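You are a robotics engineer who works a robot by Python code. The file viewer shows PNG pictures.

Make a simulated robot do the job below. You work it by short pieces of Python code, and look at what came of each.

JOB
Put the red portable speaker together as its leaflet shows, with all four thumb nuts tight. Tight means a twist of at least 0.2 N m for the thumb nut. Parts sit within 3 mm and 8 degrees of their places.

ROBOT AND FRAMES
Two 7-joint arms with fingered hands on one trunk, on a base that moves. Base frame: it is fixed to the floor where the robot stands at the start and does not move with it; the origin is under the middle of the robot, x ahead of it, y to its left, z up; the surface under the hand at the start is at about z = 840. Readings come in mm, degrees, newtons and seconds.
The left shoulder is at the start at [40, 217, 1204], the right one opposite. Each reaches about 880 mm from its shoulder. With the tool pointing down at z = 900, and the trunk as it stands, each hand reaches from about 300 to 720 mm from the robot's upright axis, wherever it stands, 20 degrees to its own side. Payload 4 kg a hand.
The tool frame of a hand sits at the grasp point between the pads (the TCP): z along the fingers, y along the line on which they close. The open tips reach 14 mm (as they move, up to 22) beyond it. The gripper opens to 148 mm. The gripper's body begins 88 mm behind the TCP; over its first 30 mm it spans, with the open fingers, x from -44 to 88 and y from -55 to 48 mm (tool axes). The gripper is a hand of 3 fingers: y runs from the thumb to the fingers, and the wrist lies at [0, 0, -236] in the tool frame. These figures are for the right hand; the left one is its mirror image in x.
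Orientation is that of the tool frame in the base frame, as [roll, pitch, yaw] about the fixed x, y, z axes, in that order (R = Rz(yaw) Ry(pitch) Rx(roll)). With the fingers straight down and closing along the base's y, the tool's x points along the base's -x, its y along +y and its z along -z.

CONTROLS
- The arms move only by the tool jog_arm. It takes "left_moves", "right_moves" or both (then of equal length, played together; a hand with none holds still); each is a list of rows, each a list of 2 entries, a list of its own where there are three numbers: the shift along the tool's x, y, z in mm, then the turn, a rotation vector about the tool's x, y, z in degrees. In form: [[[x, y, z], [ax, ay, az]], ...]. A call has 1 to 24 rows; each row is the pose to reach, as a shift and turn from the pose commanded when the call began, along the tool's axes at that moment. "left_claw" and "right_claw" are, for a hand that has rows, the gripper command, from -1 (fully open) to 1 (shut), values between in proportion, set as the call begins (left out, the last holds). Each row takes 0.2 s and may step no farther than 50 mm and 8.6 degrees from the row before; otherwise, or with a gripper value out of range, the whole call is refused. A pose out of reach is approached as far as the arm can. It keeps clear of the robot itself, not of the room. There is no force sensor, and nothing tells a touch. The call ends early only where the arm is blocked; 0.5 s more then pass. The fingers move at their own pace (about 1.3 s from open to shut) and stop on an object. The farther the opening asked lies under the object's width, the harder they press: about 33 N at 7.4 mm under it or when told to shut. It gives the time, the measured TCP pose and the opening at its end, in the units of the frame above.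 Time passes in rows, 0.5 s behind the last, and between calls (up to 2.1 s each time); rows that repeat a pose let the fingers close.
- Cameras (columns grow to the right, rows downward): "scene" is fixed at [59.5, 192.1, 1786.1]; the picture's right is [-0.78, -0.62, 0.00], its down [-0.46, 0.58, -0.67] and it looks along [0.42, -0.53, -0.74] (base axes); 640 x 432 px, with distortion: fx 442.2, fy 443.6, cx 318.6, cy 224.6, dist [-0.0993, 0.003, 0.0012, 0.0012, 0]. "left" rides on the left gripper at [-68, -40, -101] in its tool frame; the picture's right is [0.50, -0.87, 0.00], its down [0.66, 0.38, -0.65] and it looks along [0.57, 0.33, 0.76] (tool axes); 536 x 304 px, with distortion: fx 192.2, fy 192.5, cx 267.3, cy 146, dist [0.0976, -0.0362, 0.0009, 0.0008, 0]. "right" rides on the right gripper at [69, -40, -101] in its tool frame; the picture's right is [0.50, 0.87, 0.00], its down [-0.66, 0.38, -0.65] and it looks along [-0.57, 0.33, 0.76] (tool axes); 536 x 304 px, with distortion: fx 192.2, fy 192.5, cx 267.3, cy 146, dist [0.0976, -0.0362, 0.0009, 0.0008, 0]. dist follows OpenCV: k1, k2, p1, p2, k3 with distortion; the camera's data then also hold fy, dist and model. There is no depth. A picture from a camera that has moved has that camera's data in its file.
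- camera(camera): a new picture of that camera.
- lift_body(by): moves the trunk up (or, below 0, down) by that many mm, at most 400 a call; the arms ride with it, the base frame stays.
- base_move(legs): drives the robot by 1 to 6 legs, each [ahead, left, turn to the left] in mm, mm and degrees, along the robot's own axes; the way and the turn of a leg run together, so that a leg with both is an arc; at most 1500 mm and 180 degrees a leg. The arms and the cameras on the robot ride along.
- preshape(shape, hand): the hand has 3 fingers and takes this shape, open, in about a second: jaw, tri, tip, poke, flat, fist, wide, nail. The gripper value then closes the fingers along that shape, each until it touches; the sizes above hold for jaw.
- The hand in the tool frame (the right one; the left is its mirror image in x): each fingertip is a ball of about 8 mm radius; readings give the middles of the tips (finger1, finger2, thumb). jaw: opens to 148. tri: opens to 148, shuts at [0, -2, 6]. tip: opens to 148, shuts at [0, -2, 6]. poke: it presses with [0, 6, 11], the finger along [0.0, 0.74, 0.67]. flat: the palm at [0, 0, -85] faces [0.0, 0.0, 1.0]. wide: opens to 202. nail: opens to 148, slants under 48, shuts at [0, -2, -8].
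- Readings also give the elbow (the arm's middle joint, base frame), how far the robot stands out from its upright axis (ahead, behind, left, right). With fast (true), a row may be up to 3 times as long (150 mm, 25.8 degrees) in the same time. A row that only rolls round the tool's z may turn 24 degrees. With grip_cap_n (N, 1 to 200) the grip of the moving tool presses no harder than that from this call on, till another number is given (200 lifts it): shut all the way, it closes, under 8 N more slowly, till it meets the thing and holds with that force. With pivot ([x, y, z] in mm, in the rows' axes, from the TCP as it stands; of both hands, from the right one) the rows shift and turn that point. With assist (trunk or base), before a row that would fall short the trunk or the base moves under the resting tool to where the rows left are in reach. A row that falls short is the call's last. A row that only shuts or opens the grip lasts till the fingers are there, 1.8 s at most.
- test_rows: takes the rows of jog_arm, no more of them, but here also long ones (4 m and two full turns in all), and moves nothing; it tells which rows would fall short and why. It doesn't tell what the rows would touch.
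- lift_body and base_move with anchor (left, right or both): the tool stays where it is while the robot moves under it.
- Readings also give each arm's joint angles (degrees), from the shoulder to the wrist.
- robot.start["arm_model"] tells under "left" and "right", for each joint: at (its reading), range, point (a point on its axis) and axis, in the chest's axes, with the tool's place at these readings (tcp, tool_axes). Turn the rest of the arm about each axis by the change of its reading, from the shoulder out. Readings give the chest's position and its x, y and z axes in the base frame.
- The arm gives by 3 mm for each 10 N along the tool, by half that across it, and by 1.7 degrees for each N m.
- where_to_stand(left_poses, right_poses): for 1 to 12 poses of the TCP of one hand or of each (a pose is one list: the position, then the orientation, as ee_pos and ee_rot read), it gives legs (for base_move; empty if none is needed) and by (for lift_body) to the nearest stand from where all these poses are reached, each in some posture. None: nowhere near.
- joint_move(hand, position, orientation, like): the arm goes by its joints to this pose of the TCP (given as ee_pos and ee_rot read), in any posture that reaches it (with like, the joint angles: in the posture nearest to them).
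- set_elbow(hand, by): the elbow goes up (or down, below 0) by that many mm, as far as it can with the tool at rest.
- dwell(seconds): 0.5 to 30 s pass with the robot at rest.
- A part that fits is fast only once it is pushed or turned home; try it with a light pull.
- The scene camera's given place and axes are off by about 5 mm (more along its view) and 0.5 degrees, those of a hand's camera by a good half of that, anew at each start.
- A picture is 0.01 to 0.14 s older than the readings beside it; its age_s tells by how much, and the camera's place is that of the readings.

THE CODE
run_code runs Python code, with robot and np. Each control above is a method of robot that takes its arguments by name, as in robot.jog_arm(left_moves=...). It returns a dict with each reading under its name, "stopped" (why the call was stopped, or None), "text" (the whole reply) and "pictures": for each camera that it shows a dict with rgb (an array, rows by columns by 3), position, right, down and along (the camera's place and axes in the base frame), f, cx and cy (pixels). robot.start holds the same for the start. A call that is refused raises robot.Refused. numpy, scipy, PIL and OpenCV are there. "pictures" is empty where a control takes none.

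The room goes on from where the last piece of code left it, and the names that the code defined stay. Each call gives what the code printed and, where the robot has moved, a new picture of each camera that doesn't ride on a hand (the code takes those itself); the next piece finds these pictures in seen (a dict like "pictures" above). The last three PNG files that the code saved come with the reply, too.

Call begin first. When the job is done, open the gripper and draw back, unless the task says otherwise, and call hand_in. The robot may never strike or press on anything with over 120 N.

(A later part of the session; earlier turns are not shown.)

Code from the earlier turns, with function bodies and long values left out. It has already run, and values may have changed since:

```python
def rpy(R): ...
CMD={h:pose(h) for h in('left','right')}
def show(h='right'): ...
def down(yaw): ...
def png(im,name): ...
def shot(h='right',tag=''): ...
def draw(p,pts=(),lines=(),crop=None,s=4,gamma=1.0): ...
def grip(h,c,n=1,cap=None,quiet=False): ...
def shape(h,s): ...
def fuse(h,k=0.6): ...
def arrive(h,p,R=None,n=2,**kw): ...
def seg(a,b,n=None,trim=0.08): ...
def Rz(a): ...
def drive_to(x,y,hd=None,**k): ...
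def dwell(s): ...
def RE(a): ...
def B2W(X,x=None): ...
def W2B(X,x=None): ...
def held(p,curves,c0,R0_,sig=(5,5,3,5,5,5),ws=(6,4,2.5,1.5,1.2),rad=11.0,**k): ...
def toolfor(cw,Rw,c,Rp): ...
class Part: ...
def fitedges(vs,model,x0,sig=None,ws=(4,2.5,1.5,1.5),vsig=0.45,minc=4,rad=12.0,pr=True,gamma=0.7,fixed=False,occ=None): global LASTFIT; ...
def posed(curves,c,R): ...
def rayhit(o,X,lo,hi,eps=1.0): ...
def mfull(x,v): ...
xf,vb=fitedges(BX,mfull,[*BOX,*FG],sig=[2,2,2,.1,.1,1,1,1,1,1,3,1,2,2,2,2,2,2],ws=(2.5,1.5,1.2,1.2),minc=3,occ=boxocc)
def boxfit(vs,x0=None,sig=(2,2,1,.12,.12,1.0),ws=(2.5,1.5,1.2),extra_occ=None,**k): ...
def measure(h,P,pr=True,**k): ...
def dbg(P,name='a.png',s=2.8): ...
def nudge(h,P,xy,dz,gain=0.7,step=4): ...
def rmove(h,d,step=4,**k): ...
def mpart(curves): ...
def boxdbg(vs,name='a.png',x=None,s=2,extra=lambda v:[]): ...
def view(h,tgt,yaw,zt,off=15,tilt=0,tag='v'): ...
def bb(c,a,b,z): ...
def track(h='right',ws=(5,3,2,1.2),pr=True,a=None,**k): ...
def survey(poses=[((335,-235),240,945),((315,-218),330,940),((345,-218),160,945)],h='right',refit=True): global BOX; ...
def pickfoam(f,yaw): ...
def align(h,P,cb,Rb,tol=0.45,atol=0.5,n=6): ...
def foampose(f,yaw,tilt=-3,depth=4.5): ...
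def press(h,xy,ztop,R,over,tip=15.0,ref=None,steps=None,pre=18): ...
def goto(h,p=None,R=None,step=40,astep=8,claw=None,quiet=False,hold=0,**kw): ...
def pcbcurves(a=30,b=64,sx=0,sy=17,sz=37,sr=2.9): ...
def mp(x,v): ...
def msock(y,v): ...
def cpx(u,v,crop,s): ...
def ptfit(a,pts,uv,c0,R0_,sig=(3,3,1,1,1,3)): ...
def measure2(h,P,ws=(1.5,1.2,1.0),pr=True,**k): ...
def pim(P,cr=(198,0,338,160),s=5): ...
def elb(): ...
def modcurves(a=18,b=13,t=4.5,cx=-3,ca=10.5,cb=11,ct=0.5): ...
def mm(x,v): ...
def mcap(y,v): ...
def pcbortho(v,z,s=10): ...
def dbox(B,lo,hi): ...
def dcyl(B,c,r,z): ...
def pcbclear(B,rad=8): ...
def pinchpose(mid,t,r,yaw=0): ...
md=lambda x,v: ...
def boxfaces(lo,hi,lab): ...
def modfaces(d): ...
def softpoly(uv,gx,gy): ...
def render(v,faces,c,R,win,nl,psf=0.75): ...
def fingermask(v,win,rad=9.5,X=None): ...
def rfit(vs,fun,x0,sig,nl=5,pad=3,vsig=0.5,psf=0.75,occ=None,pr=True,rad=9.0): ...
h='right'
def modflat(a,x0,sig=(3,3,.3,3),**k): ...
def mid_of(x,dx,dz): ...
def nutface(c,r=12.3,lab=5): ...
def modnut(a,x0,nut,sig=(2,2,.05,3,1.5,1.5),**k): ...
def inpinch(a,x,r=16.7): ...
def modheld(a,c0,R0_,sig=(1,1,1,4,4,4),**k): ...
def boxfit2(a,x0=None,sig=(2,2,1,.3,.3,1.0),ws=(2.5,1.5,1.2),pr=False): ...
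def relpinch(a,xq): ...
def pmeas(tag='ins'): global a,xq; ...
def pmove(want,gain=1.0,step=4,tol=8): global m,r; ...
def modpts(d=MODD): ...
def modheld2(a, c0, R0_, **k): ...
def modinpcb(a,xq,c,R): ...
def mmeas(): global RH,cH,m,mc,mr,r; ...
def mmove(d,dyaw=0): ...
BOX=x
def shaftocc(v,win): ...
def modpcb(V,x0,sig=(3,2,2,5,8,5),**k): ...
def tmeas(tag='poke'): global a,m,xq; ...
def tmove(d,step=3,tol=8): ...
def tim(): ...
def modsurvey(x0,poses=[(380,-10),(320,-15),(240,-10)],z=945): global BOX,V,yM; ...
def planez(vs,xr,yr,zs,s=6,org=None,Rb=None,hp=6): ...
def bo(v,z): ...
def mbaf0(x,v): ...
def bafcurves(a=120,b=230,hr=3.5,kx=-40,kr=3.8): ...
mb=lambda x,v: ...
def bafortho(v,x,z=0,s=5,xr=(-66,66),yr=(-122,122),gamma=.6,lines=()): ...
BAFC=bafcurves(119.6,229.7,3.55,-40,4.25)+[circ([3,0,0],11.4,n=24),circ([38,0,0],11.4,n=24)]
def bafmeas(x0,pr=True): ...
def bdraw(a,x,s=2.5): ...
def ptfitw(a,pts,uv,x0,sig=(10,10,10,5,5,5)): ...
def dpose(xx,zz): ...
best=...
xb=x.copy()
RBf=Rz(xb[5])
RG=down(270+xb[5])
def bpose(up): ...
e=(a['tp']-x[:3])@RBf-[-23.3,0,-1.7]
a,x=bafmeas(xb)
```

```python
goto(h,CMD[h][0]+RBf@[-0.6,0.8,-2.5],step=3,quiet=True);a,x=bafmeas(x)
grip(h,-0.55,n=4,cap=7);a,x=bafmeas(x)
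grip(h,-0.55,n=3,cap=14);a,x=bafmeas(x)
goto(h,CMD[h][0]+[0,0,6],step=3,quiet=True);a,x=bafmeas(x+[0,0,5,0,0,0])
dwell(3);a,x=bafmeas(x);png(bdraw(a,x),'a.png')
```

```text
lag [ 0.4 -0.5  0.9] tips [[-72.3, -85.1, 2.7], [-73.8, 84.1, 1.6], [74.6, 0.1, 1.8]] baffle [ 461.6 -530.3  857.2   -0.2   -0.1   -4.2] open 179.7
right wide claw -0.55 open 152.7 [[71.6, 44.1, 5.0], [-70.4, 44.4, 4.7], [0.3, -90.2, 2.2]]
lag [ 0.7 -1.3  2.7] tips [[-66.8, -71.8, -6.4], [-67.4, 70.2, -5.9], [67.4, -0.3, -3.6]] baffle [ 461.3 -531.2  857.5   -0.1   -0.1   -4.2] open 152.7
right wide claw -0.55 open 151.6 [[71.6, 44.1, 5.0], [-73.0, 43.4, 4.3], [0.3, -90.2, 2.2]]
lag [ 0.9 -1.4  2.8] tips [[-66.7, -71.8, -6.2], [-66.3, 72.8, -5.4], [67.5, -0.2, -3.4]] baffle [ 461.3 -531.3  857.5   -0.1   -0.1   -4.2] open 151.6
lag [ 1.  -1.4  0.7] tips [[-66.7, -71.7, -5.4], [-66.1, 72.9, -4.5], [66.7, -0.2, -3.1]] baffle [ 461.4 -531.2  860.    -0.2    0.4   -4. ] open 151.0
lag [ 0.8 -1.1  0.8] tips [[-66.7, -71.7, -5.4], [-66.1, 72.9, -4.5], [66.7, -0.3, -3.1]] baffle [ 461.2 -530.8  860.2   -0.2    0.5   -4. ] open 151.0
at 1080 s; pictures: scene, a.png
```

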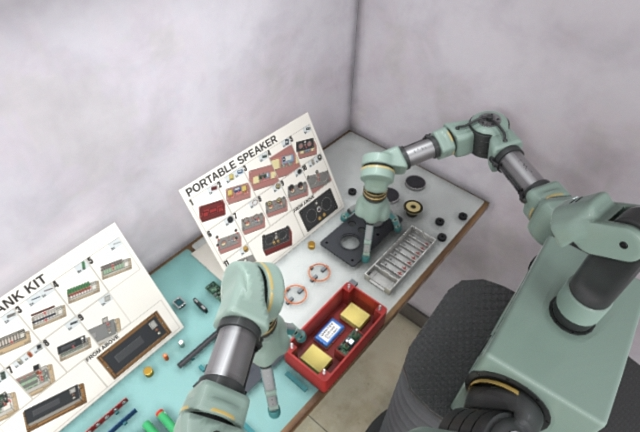

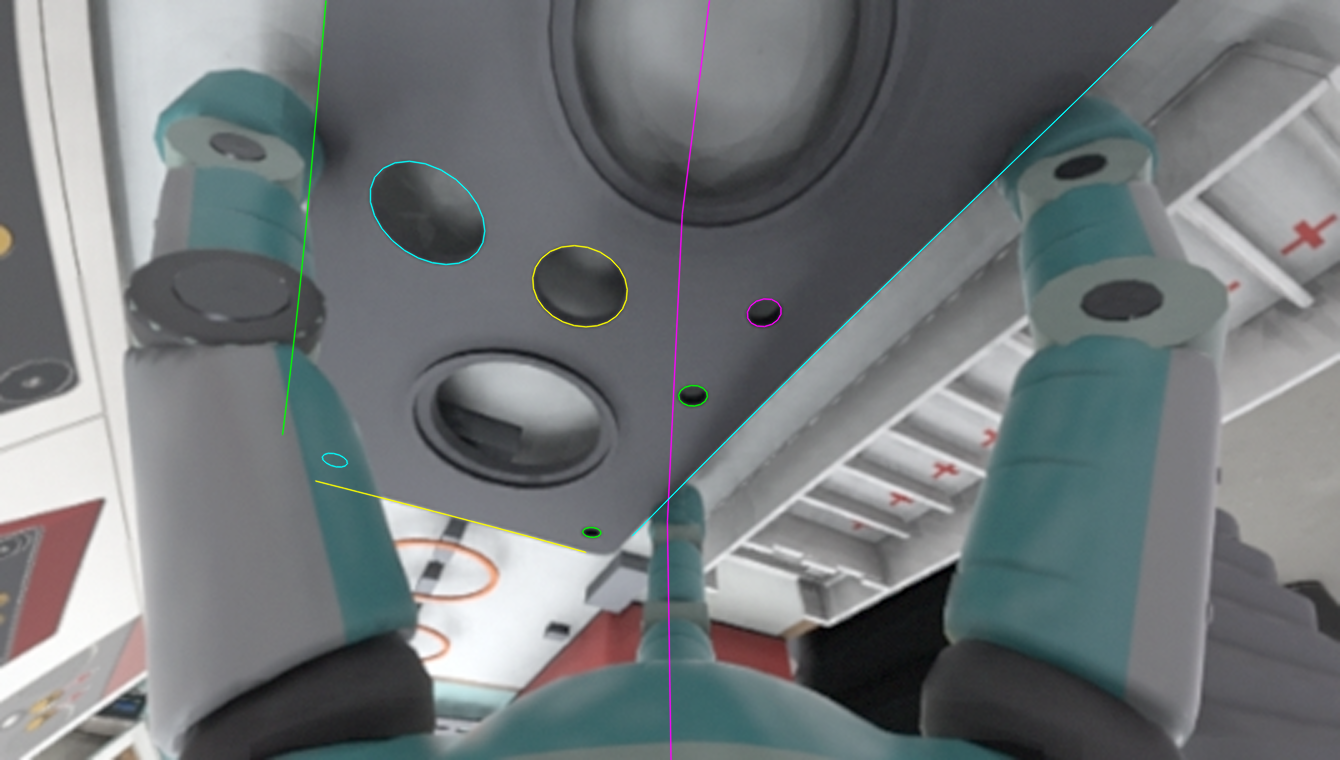

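```python
PB=Part();PB.curves=BAFC;PB.c=(x[:3]-a['tp'])@a['tR'];PB.R=a['tR'].T@RE(x[3:6]);PB.sig=(2,2,2,1.5,1.5,1.5);PB.box=([-60,-115,-6],[60,115,0])
goto(h,CMD[h][0]+[0,0,20],step=6,quiet=True);goto(h,[CMD[h][0][0]-10,CMD[h][0][1],965],step=15,quiet=True)
Rb=Rz(BOX[5]);p,R=toolfor(B2W([25,-170,62]),Rb,PB.c,PB.R);goto(h,p,R,step=15)
a=shot(h,'baf');PB.c,PB.R,im=held(a,BAFC,PB.c,PB.R,sig=PB.sig,ws=(3,2,1.2))
cw=a['tp']+a['tR']@PB.c;Rw=a['tR']@PB.R
eo=lambda v,X: rayhit((v['position']-cw)@Rw,(X-cw)@Rw,np.array(PB.box[0])-2,np.array(PB.box[1])+2,eps=-2)
png(draw(a,lines=mfull(BOX,a),s=2.5,gamma=.7),'a.png')
b=shot('left');xl,_=boxfit([b],sig=(4,4,1,.2,.2,1),ws=(5,3,2,1.2));print(xl[:6]-BOX[:6]);png(draw(b,lines=mfull(xl,b),s=2.5,gamma=.7),'b.png');show('left')
```

```text
t=1086.1 right pos [ 324.2 -392.3  965.5] rot [-179.4    0.2  -92.1] open 151.0 q [ 102.   32.  -94.  125. -114.  104.   63.] elb [ 302. -671. 1219.] stopped None
fit [ -0.09 -22.67   0.52  -0.26  -0.26   0.11] sd [0.07 0.05 0.08 0.11 0.05 0.07] n 141 med px 0.20
fit [ 323.6  -224.18  900.94   -0.04   -0.04   -2.09] sd [0.09 0.3  0.26 0.1  0.19 0.08] n 178 med px 0.12
[-0.9 -1.7 -1.1  0.1 -0.   0. ]
t=1086.1 left pos [ 337.7  -19.4 1039.9] rot [-179.8   -0.1  -68. ] open 147.9 q [ 128.   55. -115.  121. -101.  103.   50.] elb [ 170.  208. 1289.] stopped None
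at 1086 s; pictures: scene, a.png, b.png
```

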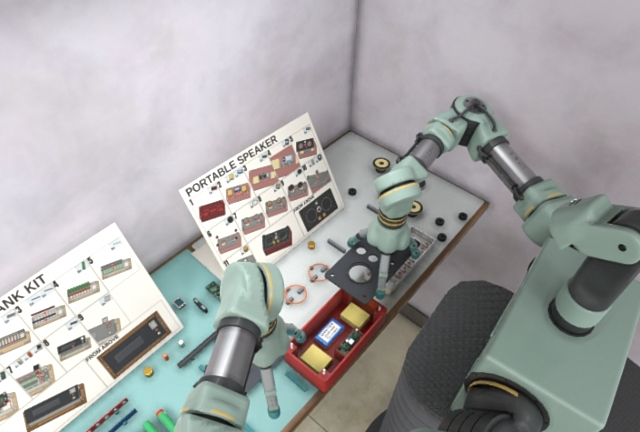

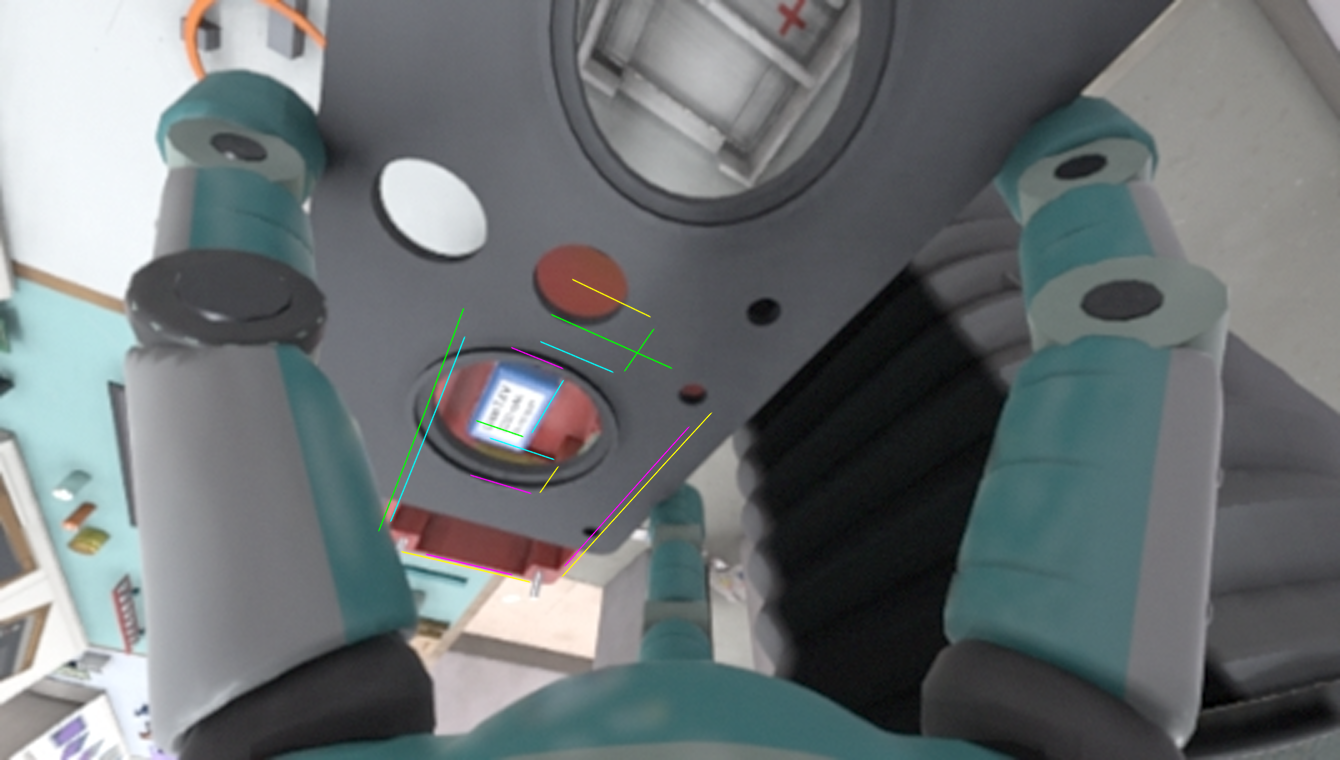

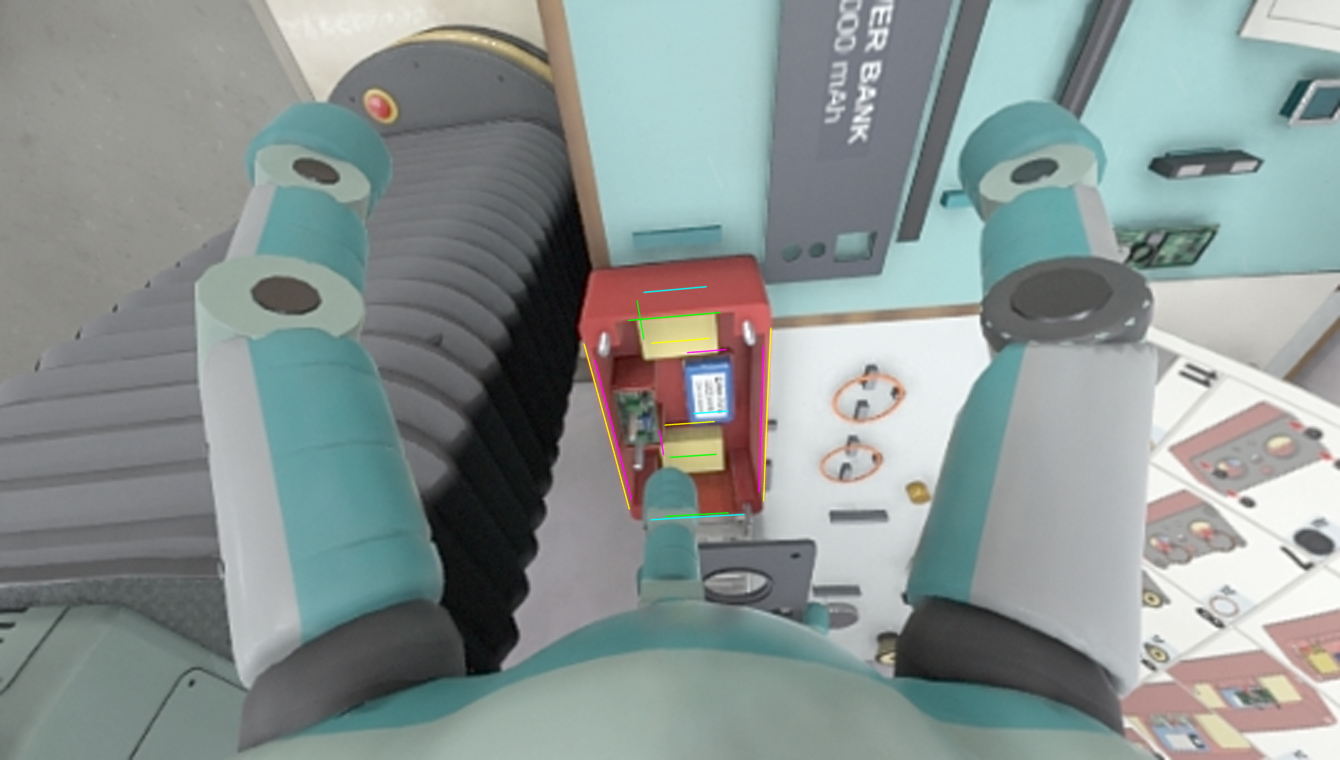

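```python
BOX[:2]=[324.0,-223.3];BOX[2:6]=[901.7,0,0,-2.1]
p,R=toolfor(B2W([0,0,60]),Rz(BOX[5]),PB.c,PB.R);goto(h,p,R,step=15,quiet=True)
p,R=toolfor(B2W([0,0,30]),Rz(BOX[5]),PB.c,PB.R);a=arrive(h,p,R,n=1,step=8)
goto('left',[326,-22,970],down(-62),step=20)
b=shot('left','bafl')
PB.c,PB.R,im=held(a,BAFC,PB.c,PB.R,sig=PB.sig,ws=(3,2,1.2))
cw=a['tp']+a['tR']@PB.c;Rw=a['tR']@PB.R;print(W2B(cw),rpy(Rz(-BOX[5])@Rw))
png(draw(b,lines=mfull(BOX,b)[:8]+posed(BAFC,cw,Rw),crop=(188,110,348,240),s=8,gamma=.7),'b.png')
png(draw(b,crop=(188,110,348,240),s=8,gamma=.7),'a.png')
```

```text
arrive right [ 301.3 -222.9  932.7] err [ 0.  -0.2  0.8] [-0.2 -0.1 -0.1] q [  97.    3.  -94.  110. -118.  102.   77.]
t=1092.4 left pos [326.6 -24.9 969.9] rot [179.9  -0.1 -62. ] open 147.9 q [ 119.   56. -115.  127. -107.   96.   65.] elb [ 180.  214. 1252.] stopped None
fit [ -0.15 -22.69   0.73   0.01   0.24  -0.03] sd [0.07 0.05 0.08 0.1  0.05 0.06] n 138 med px 0.13
[ 0.  -0.2 30.6] [-0.5 -0.1 -0.1]
at 1092 s; pictures: scene, b.png, a.png
```

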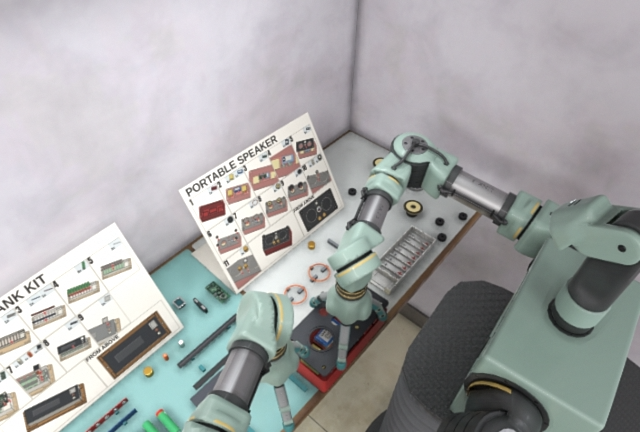

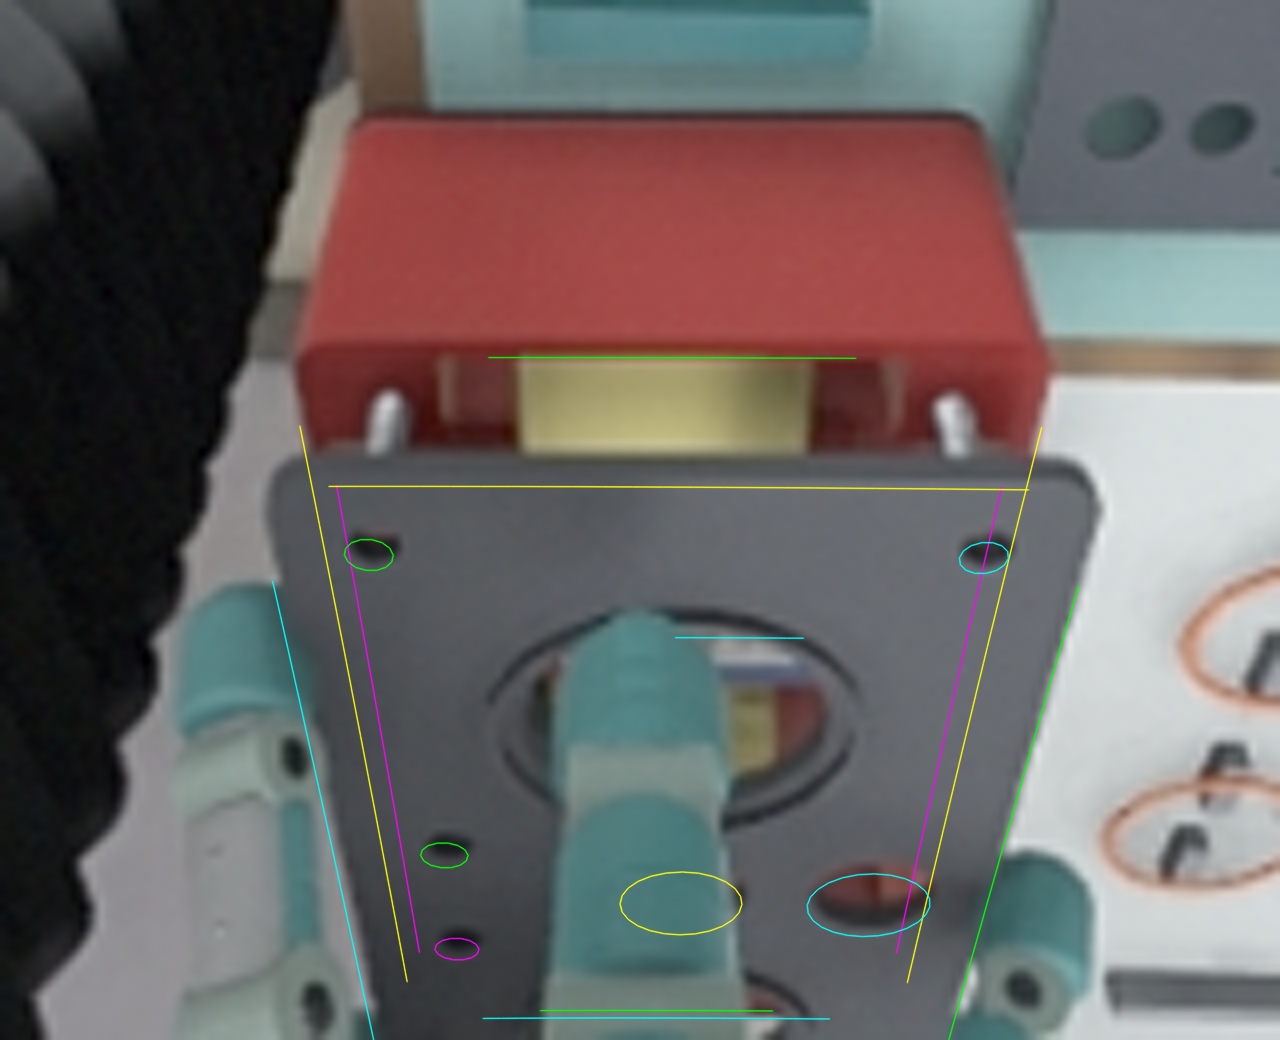

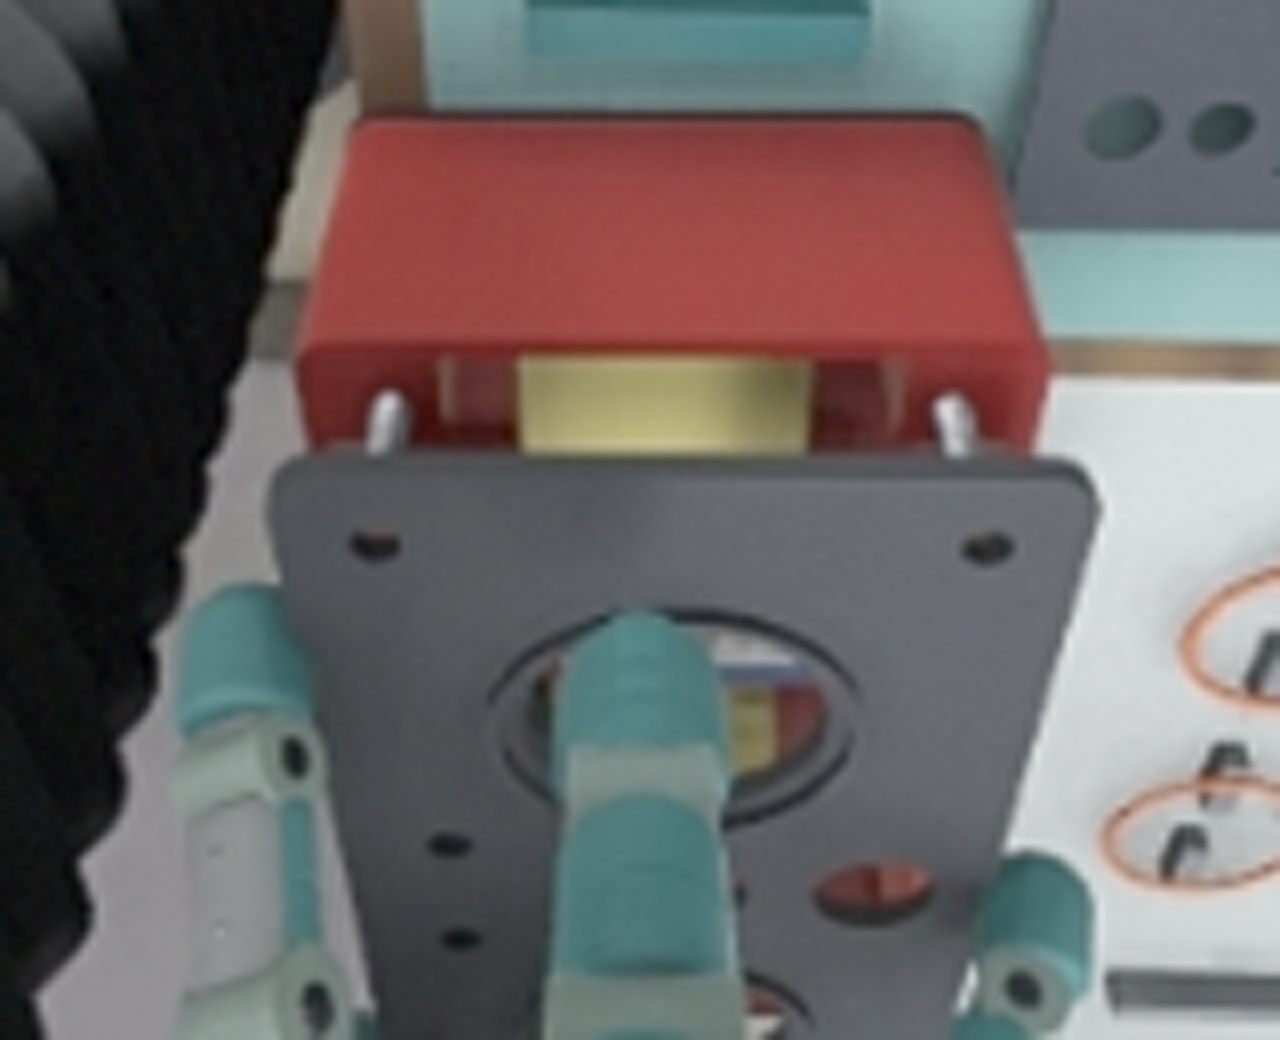

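```python
LEFTW=[seg([-50,115.3,-63],[50,115.3,-63],20),seg([-34,111.2,0],[34,111.2,0],16),seg([-60.2,106,0],[-60.2,92,0],8),seg([60.2,106,0],[60.2,92,0],8),seg([-60.2,108,-58],[-60.2,108,-6],14),seg([60.2,108,-58],[60.2,108,-6],14)]
BAFT=BAFC[:2]+BAFC[3:]
def both():
    global a,b,xl,xf
    a=shot(h,'baf');PB.c,PB.R,im=held(a,BAFC,PB.c,PB.R,sig=PB.sig,ws=(3,2,1.2),pr=False)
    cw=a['tp']+a['tR']@PB.c;Rw=a['tR']@PB.R
    b=shot('left','bafl')
    xl,_=fitedges([b],lambda x,v:posed(LEFTW,x[:3],RE(x[3:6])),BOX[:6],sig=(2,2,.05,.05,.05,.1),ws=(2,1.5,1.2),pr=False)
    xf,_=fitedges([b],lambda x,v:posed([BAFC[1]]+BAFC[4:],x[:3],RE(x[3:6])),[*cw,*rpy(Rw)],sig=(2,2,.05,.05,.05,.1),ws=(2.5,1.5,1.2),pr=False)
    print('right says',W2B(cw),rpy(Rz(-BOX[5])@Rw),'| left says',W2B(xf[:3],np.r_[xl,BOX[6:]]),round(xf[5]-xl[5],2),'box d',xl[:3]-BOX[:3],'| lag',a['tp']-CMD[h][0],'in tool',PB.c)
    return draw(b,lines=posed(LEFTW,xl[:3],RE(xl[3:6]))+posed(BAFC[4:],xf[:3],RE(xf[3:6])),crop=(208,120,338,200),s=8,gamma=.7)
i1=both()
p,R=toolfor(B2W([0,0,23]),Rz(BOX[5]),PB.c,PB.R);fuse(h,.5);goto(h,p,R,step=4,quiet=True);i2=both()
png(np.vstack([i1,i2]),'a.png')
```

```text
right says [ 0.2 -0.3 30.7] [-0.5 -0.1 -0.2] | left says [ 0.4  2.9 30.6] -0.15 box d [ 0.1 -0.4 -0. ] | lag [ 0.1 -0.2  0.8] in tool [ -0.1 -22.7   0.7]
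right says [ 0.9 -0.6 21.8] [ 0.1 -0.  -0.2] | left says [ 0.6  0.7 21.8] -0.23 box d [ 0.  -0.1 -0. ] | lag [ 0.8 -0.5 -1.1] in tool [ -0.1 -22.7   0.8]
at 1093 s; pictures: scene, a.png
```

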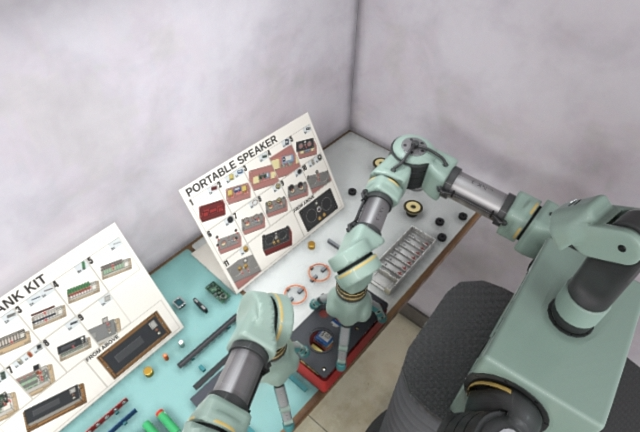

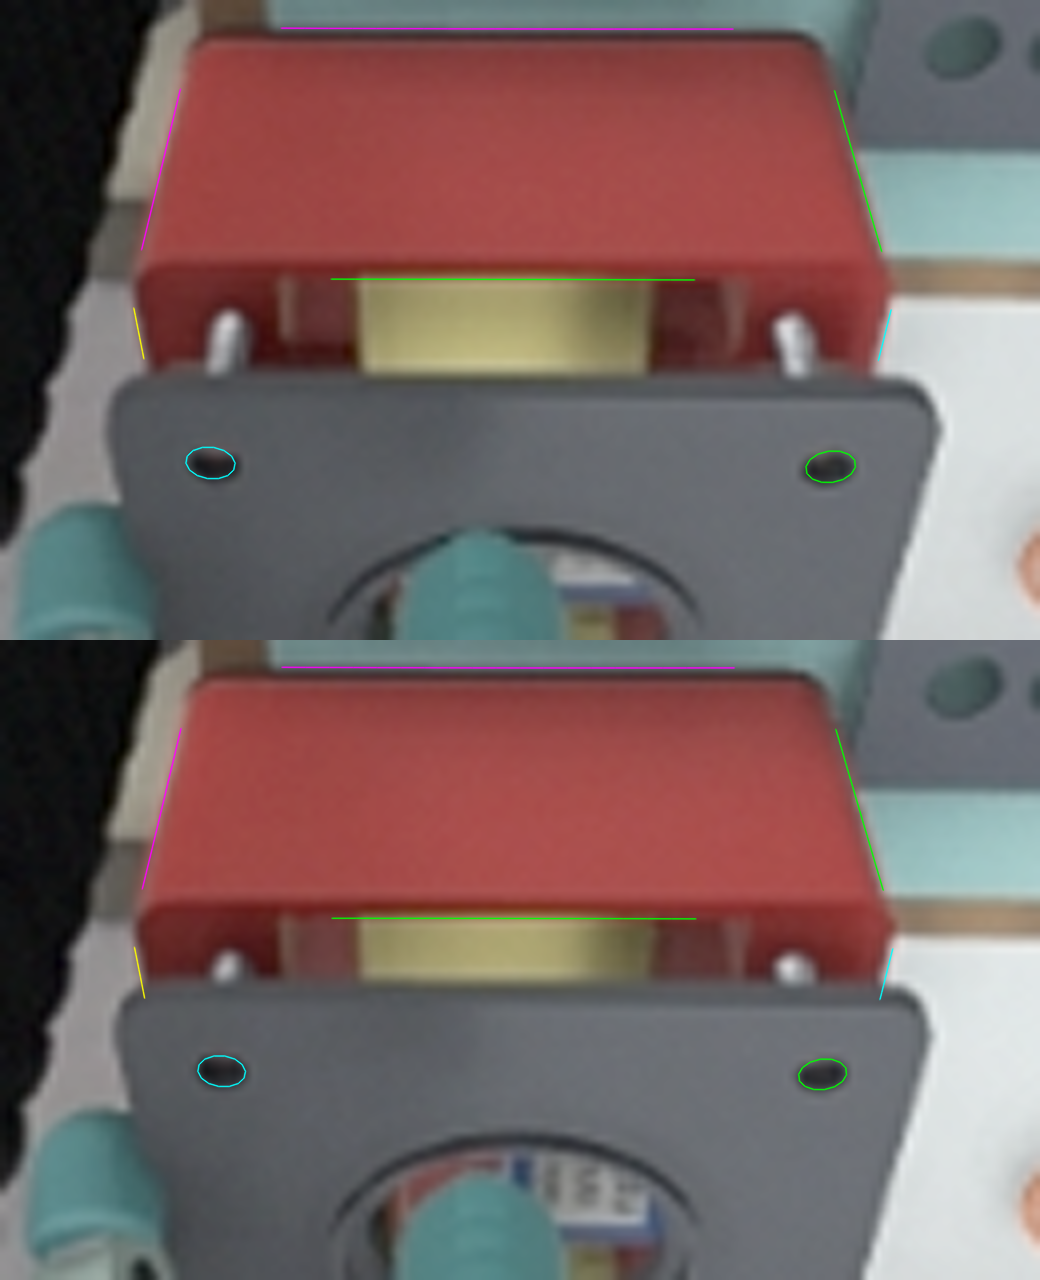

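```python
ims=[]
for d in ([-0.6,0,-2.5],[0,0,-2.5]):
    rmove(h,d,step=1.5);ims.append(both())
png(np.vstack(ims),'a.png')
```

```text
right says [-0.1 -1.  19.3] [ 0.2 -0.2 -0.2] | left says [-0.5  0.7 19.3] -0.21 box d [ 0.  -0.1 -0. ] | lag [ 0.5 -1.  -1.2] in tool [ -0.1 -22.6   0.7]
right says [-0.2 -0.5 16.8] [ 0.2 -0.1 -0.1] | left says [-0.7  0.5 16.8] -0.16 box d [ 0.  -0.2 -0. ] | lag [ 0.4 -0.4 -1.2] in tool [ -0.1 -22.7   0.7]
at 1095 s; pictures: scene, a.png
```

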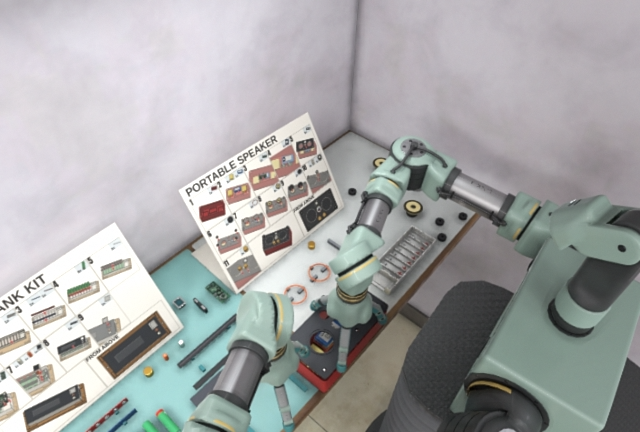

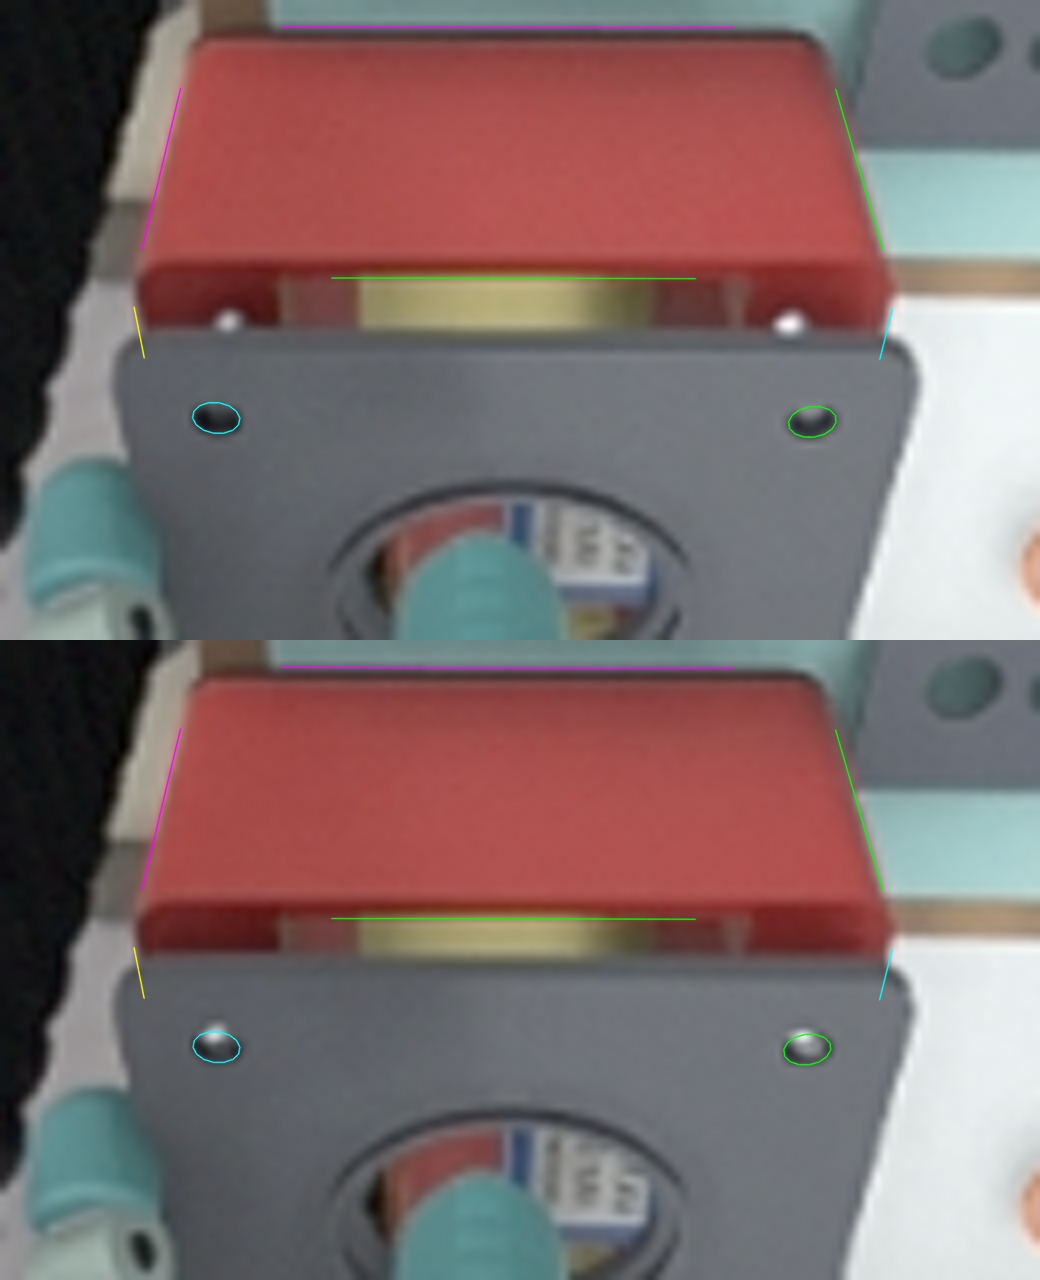

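```python
ims=[]
for d in ([0.3,0,-3],[0,0,-3],[0,0,-2.5]):
    rmove(h,d,step=1.5);ims.append(both())
png(np.vstack(ims[1:]),'a.png');png(draw(a,s=2.5,gamma=.7),'b.png')
```

```text
right says [-0.3 -0.3 13.8] [ 0.1 -0.  -0.1] | left says [-1.   0.3 13.8] -0.19 box d [ 0.  -0.1 -0. ] | lag [-0.  -0.2 -1.2] in tool [ -0.1 -22.7   0.7]
right says [-0.1 -0.1 10.8] [ 0.2 -0.1 -0.2] | left says [-0.3 -0.2 10.8] -0.22 box d [ 0.1 -0.3 -0. ] | lag [ 0.1 -0.3 -1.1] in tool [ -0.3 -22.7   0.8]
right says [ 0.2 -1.2  8.6] [ 0.3 -0.2 -0.3] | left says [-0.4 -0.4  8.6] -0.3 box d [-0.  -0.1 -0. ] | lag [ 0.5 -1.3 -0.8] in tool [ -0.3 -22.7   0.8]
at 1097 s; pictures: scene, a.png, b.png
```

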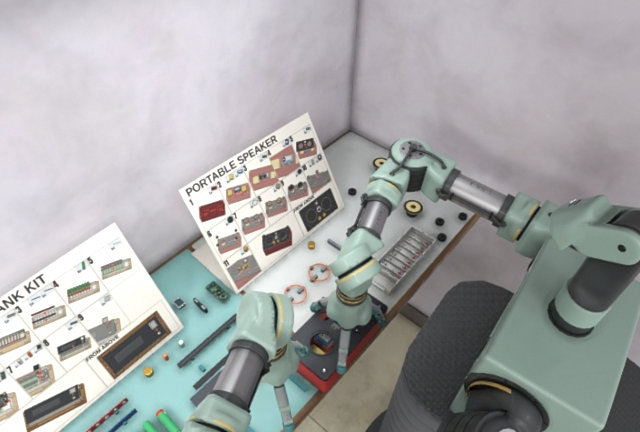

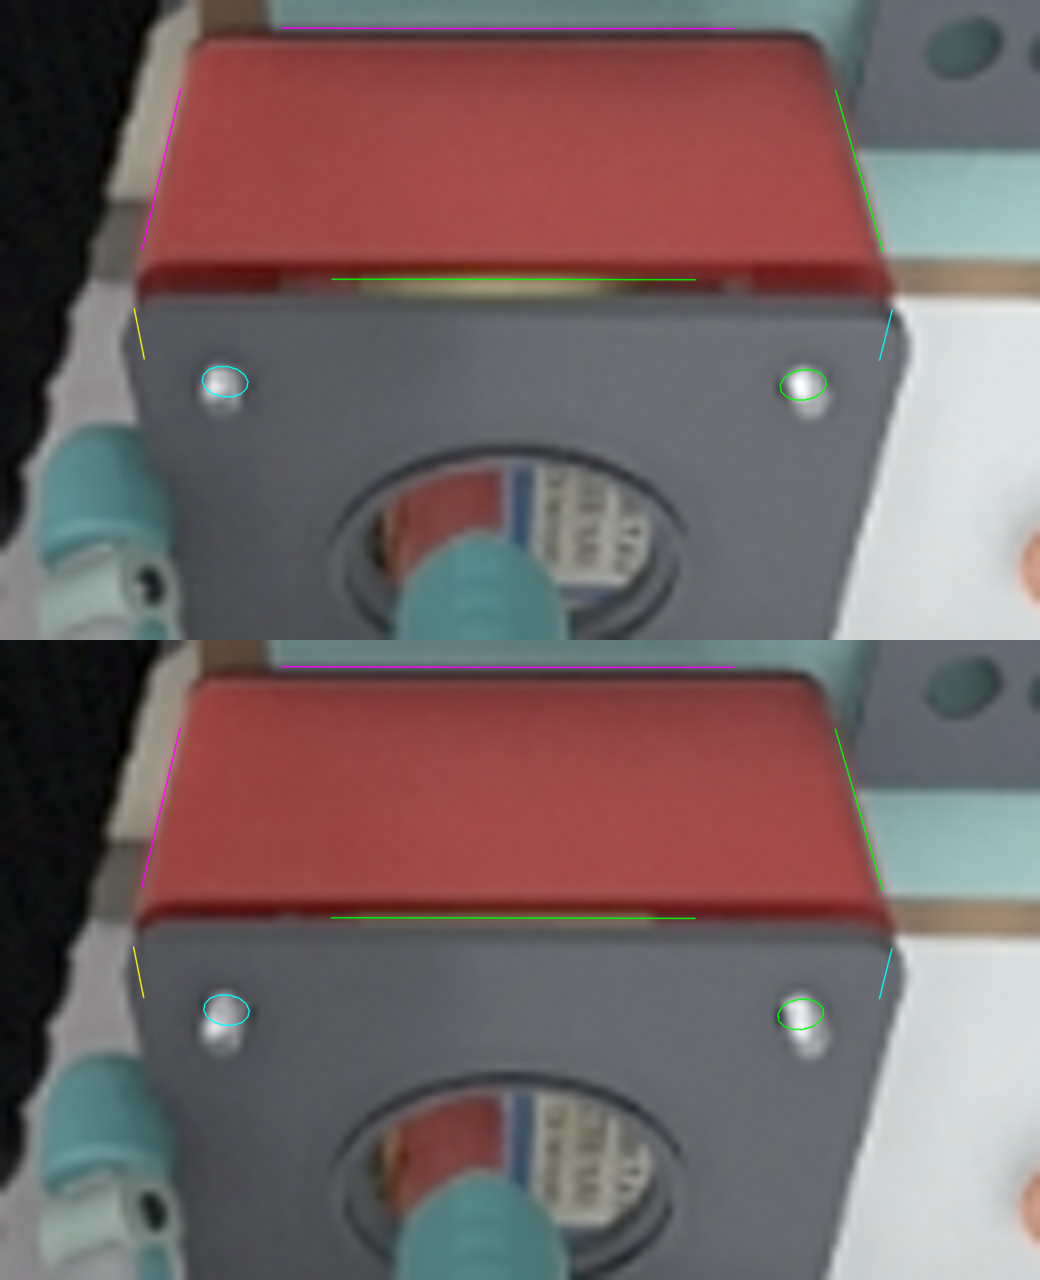

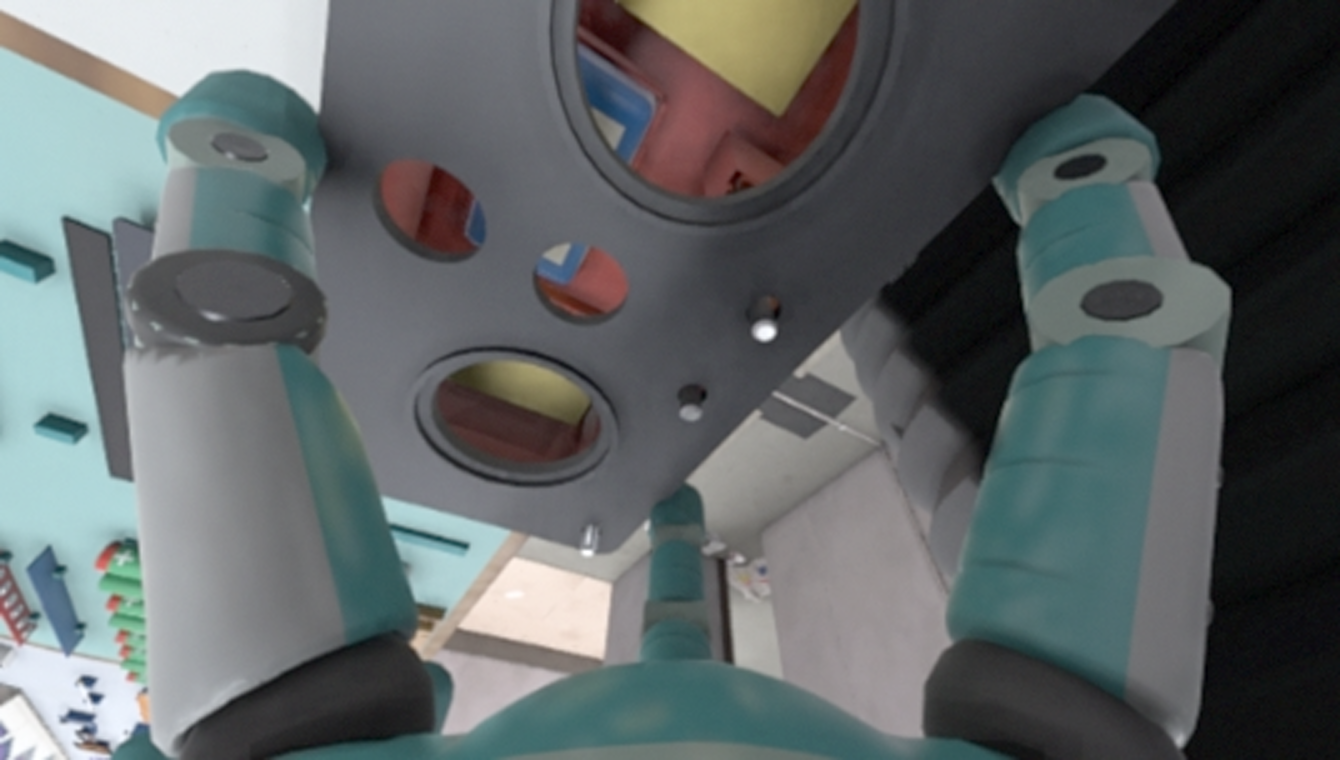

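```python
rmove(h,[0,0.4,-2.2],step=1.5);i1=both()
grip(h,-0.8,n=4)
rmove(h,[0,0,40],step=10)
b=shot('left','bafl');png(np.vstack([i1,draw(b,crop=(208,120,338,200),s=8,gamma=.7)]),'a.png')
goto('left',[330,60,1030],down(-62),quiet=True)
shape(h,'jaw')
V=[view(h,B2W([*t,0])[:2],yaw,955,off,tag='top') for t,yaw,off in [((0,-30),240,30),((-10,0),330,15),((15,0),150,15)]]
xt,V=fitedges(V,lambda x,v:posed(BAFC,x[:3],RE(x[3:6])),[*B2W([0,0,5]),0,0,BOX[5]],sig=(3,3,2,1,1,1),ws=(3,2,1.2));print(W2B(xt[:3]))
png(np.vstack([bdraw(v,xt,s=1.6) for v in V]),'b.png')
```

```text
right says [ 0.6 -0.6  6.7] [ 0.2 -0.1 -0.2] | left says [0.1 1.6 6.7] -0.28 box d [-0.2  0.1 -0. ] | lag [ 1.  -1.1 -0.6] in tool [ -0.2 -22.6   0.8]
right wide claw -0.8 open 183.7 [[85.9, 49.8, -5.3], [-85.4, 49.0, -6.2], [1.0, -98.6, -6.4]]
508 [ 323. -301. 1056.] [  96.    4.  -90.  106. -118.  107.   98.]
509 [ 376. -224. 1056.] [ 104.    3.  -98.  110. -108.   95.   17.]
510 [ 278. -225. 1055.] [  89.    4.  -82.  100. -132.  122.  174.]
fit [ 324.6  -223.75  907.18   -0.03    0.17   -2.33] sd [0.26 0.26 0.26 0.04 0.08 0.03] n 388 med px 0.19
[ 0.6 -0.4  5.5]
at 1113 s; pictures: scene, a.png, b.png
```

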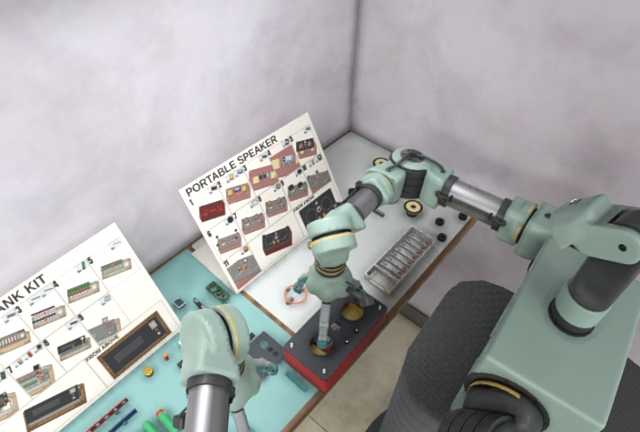

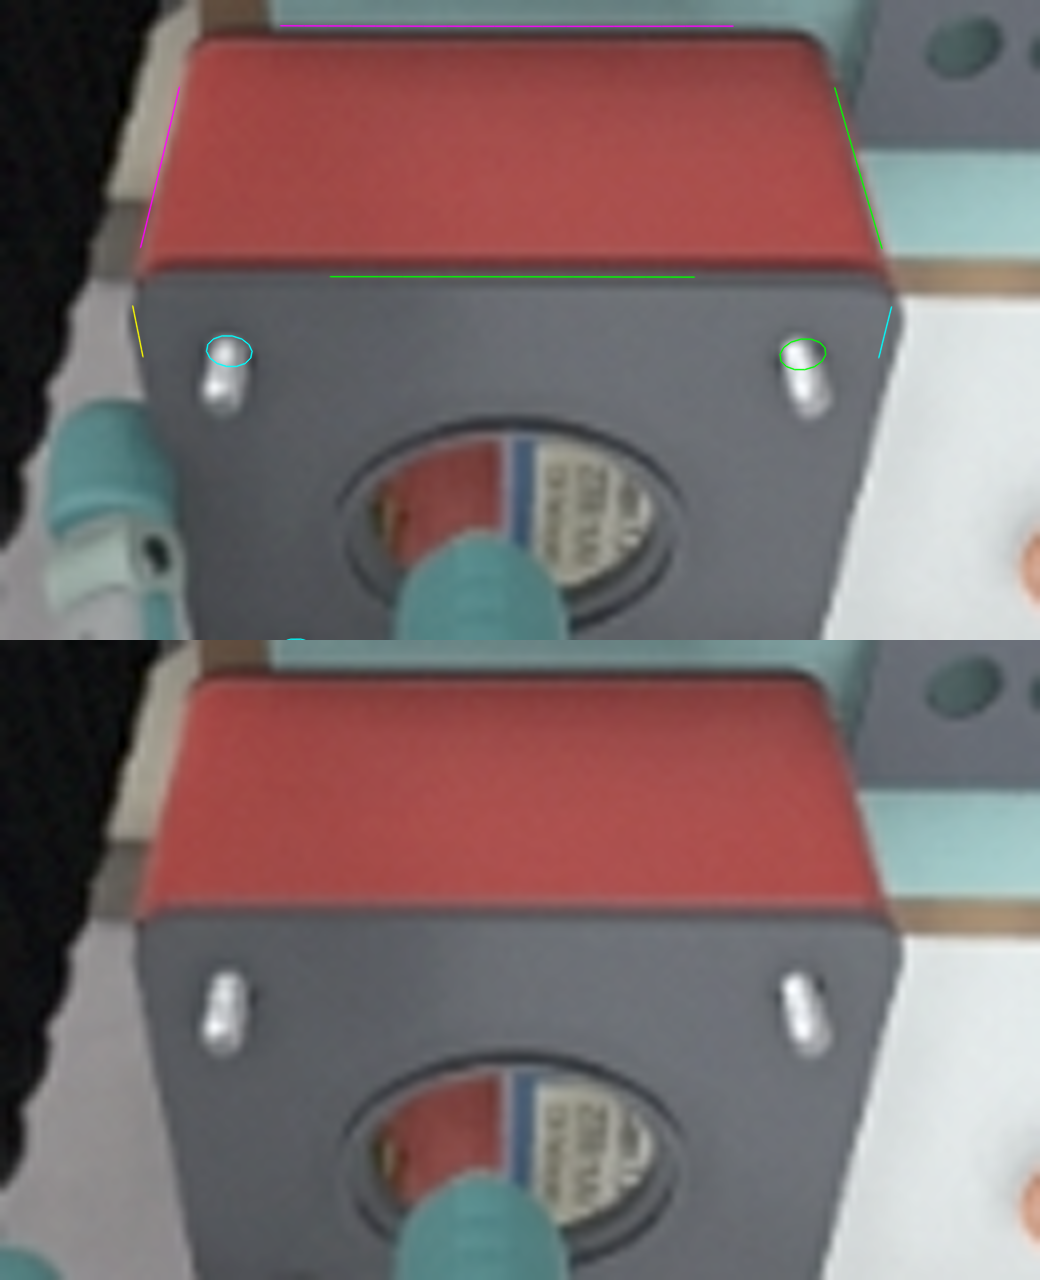

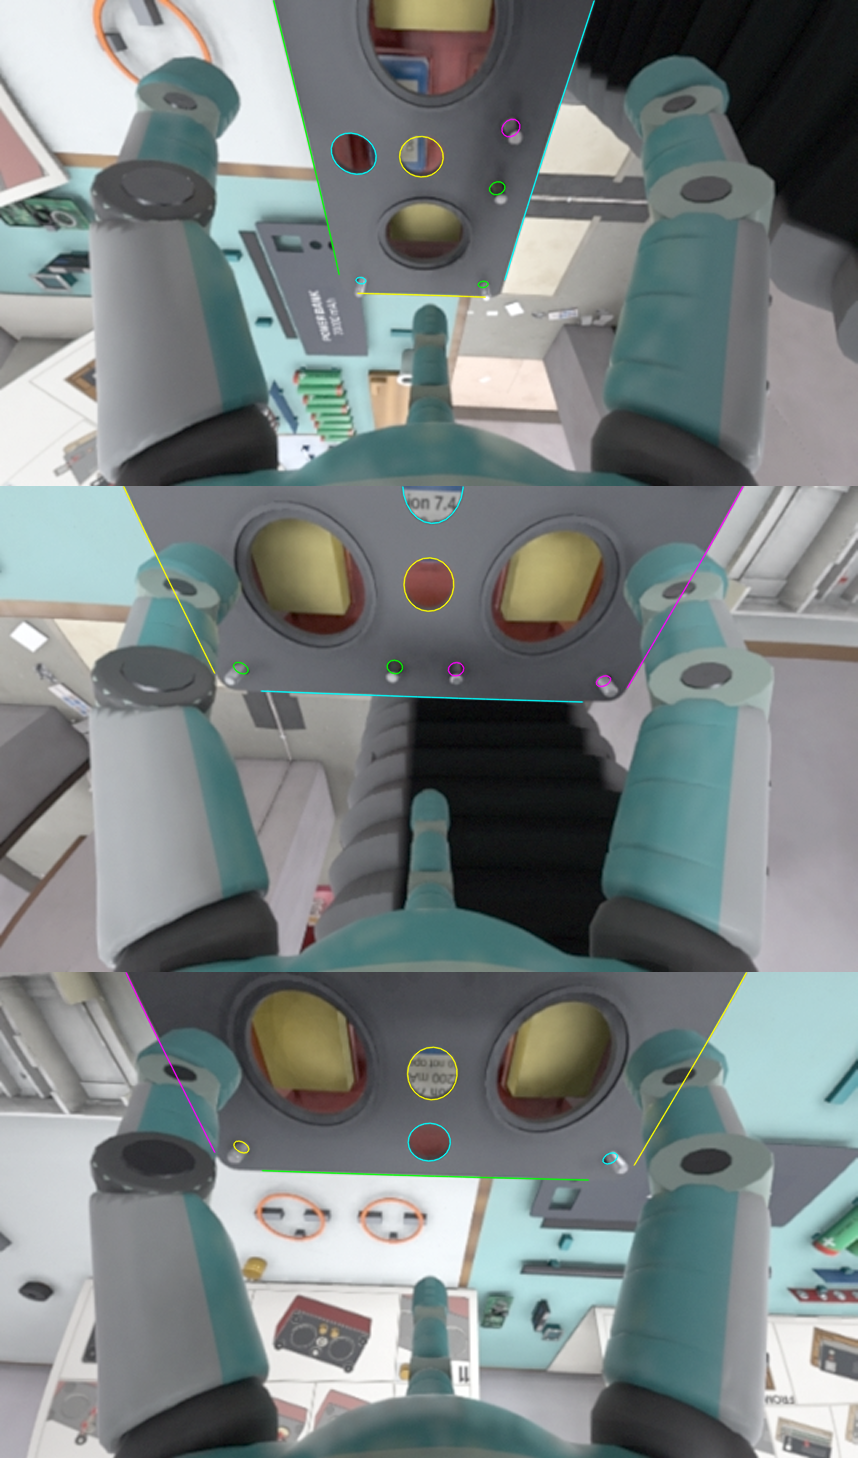

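```python
TOP=np.r_[xt[:2],907.1,0,0,xt[5]]
goto(h,[320,-330,985],down(240),quiet=True)
drive_to(-85,-220,0)
goto(h,[330,-520,960],down(230),quiet=True);print(elb())
NV=[]
for t,yaw,z,off in [((295,-680),230,900,15),((295,-690),150,900,15),((290,-700),310,900,15)]:
    NV.append(view(h,t,yaw,z,off,tag='nut'));print(elb())
png(np.vstack([draw(v,s=2,gamma=.6,crop=(68,0,468,230)) for v in NV]),'a.png')
```

```text
base [-82.9, -225.1, 0.1] stands [478.0, 276.0, 614.0, 378.0] None []
143
511 [ 284. -739. 1001.] [  96.   80. -101.  114. -123.  103.   42.]
82
512 [ 232. -688. 1003.] [  89.   80.  -93.  109. -124.  104.  116.]
83
513 [ 346. -719. 1001.] [  90.   86.  -94.  114. -124.  104.  -44.]
75
at 1129 s; pictures: scene, a.png
```

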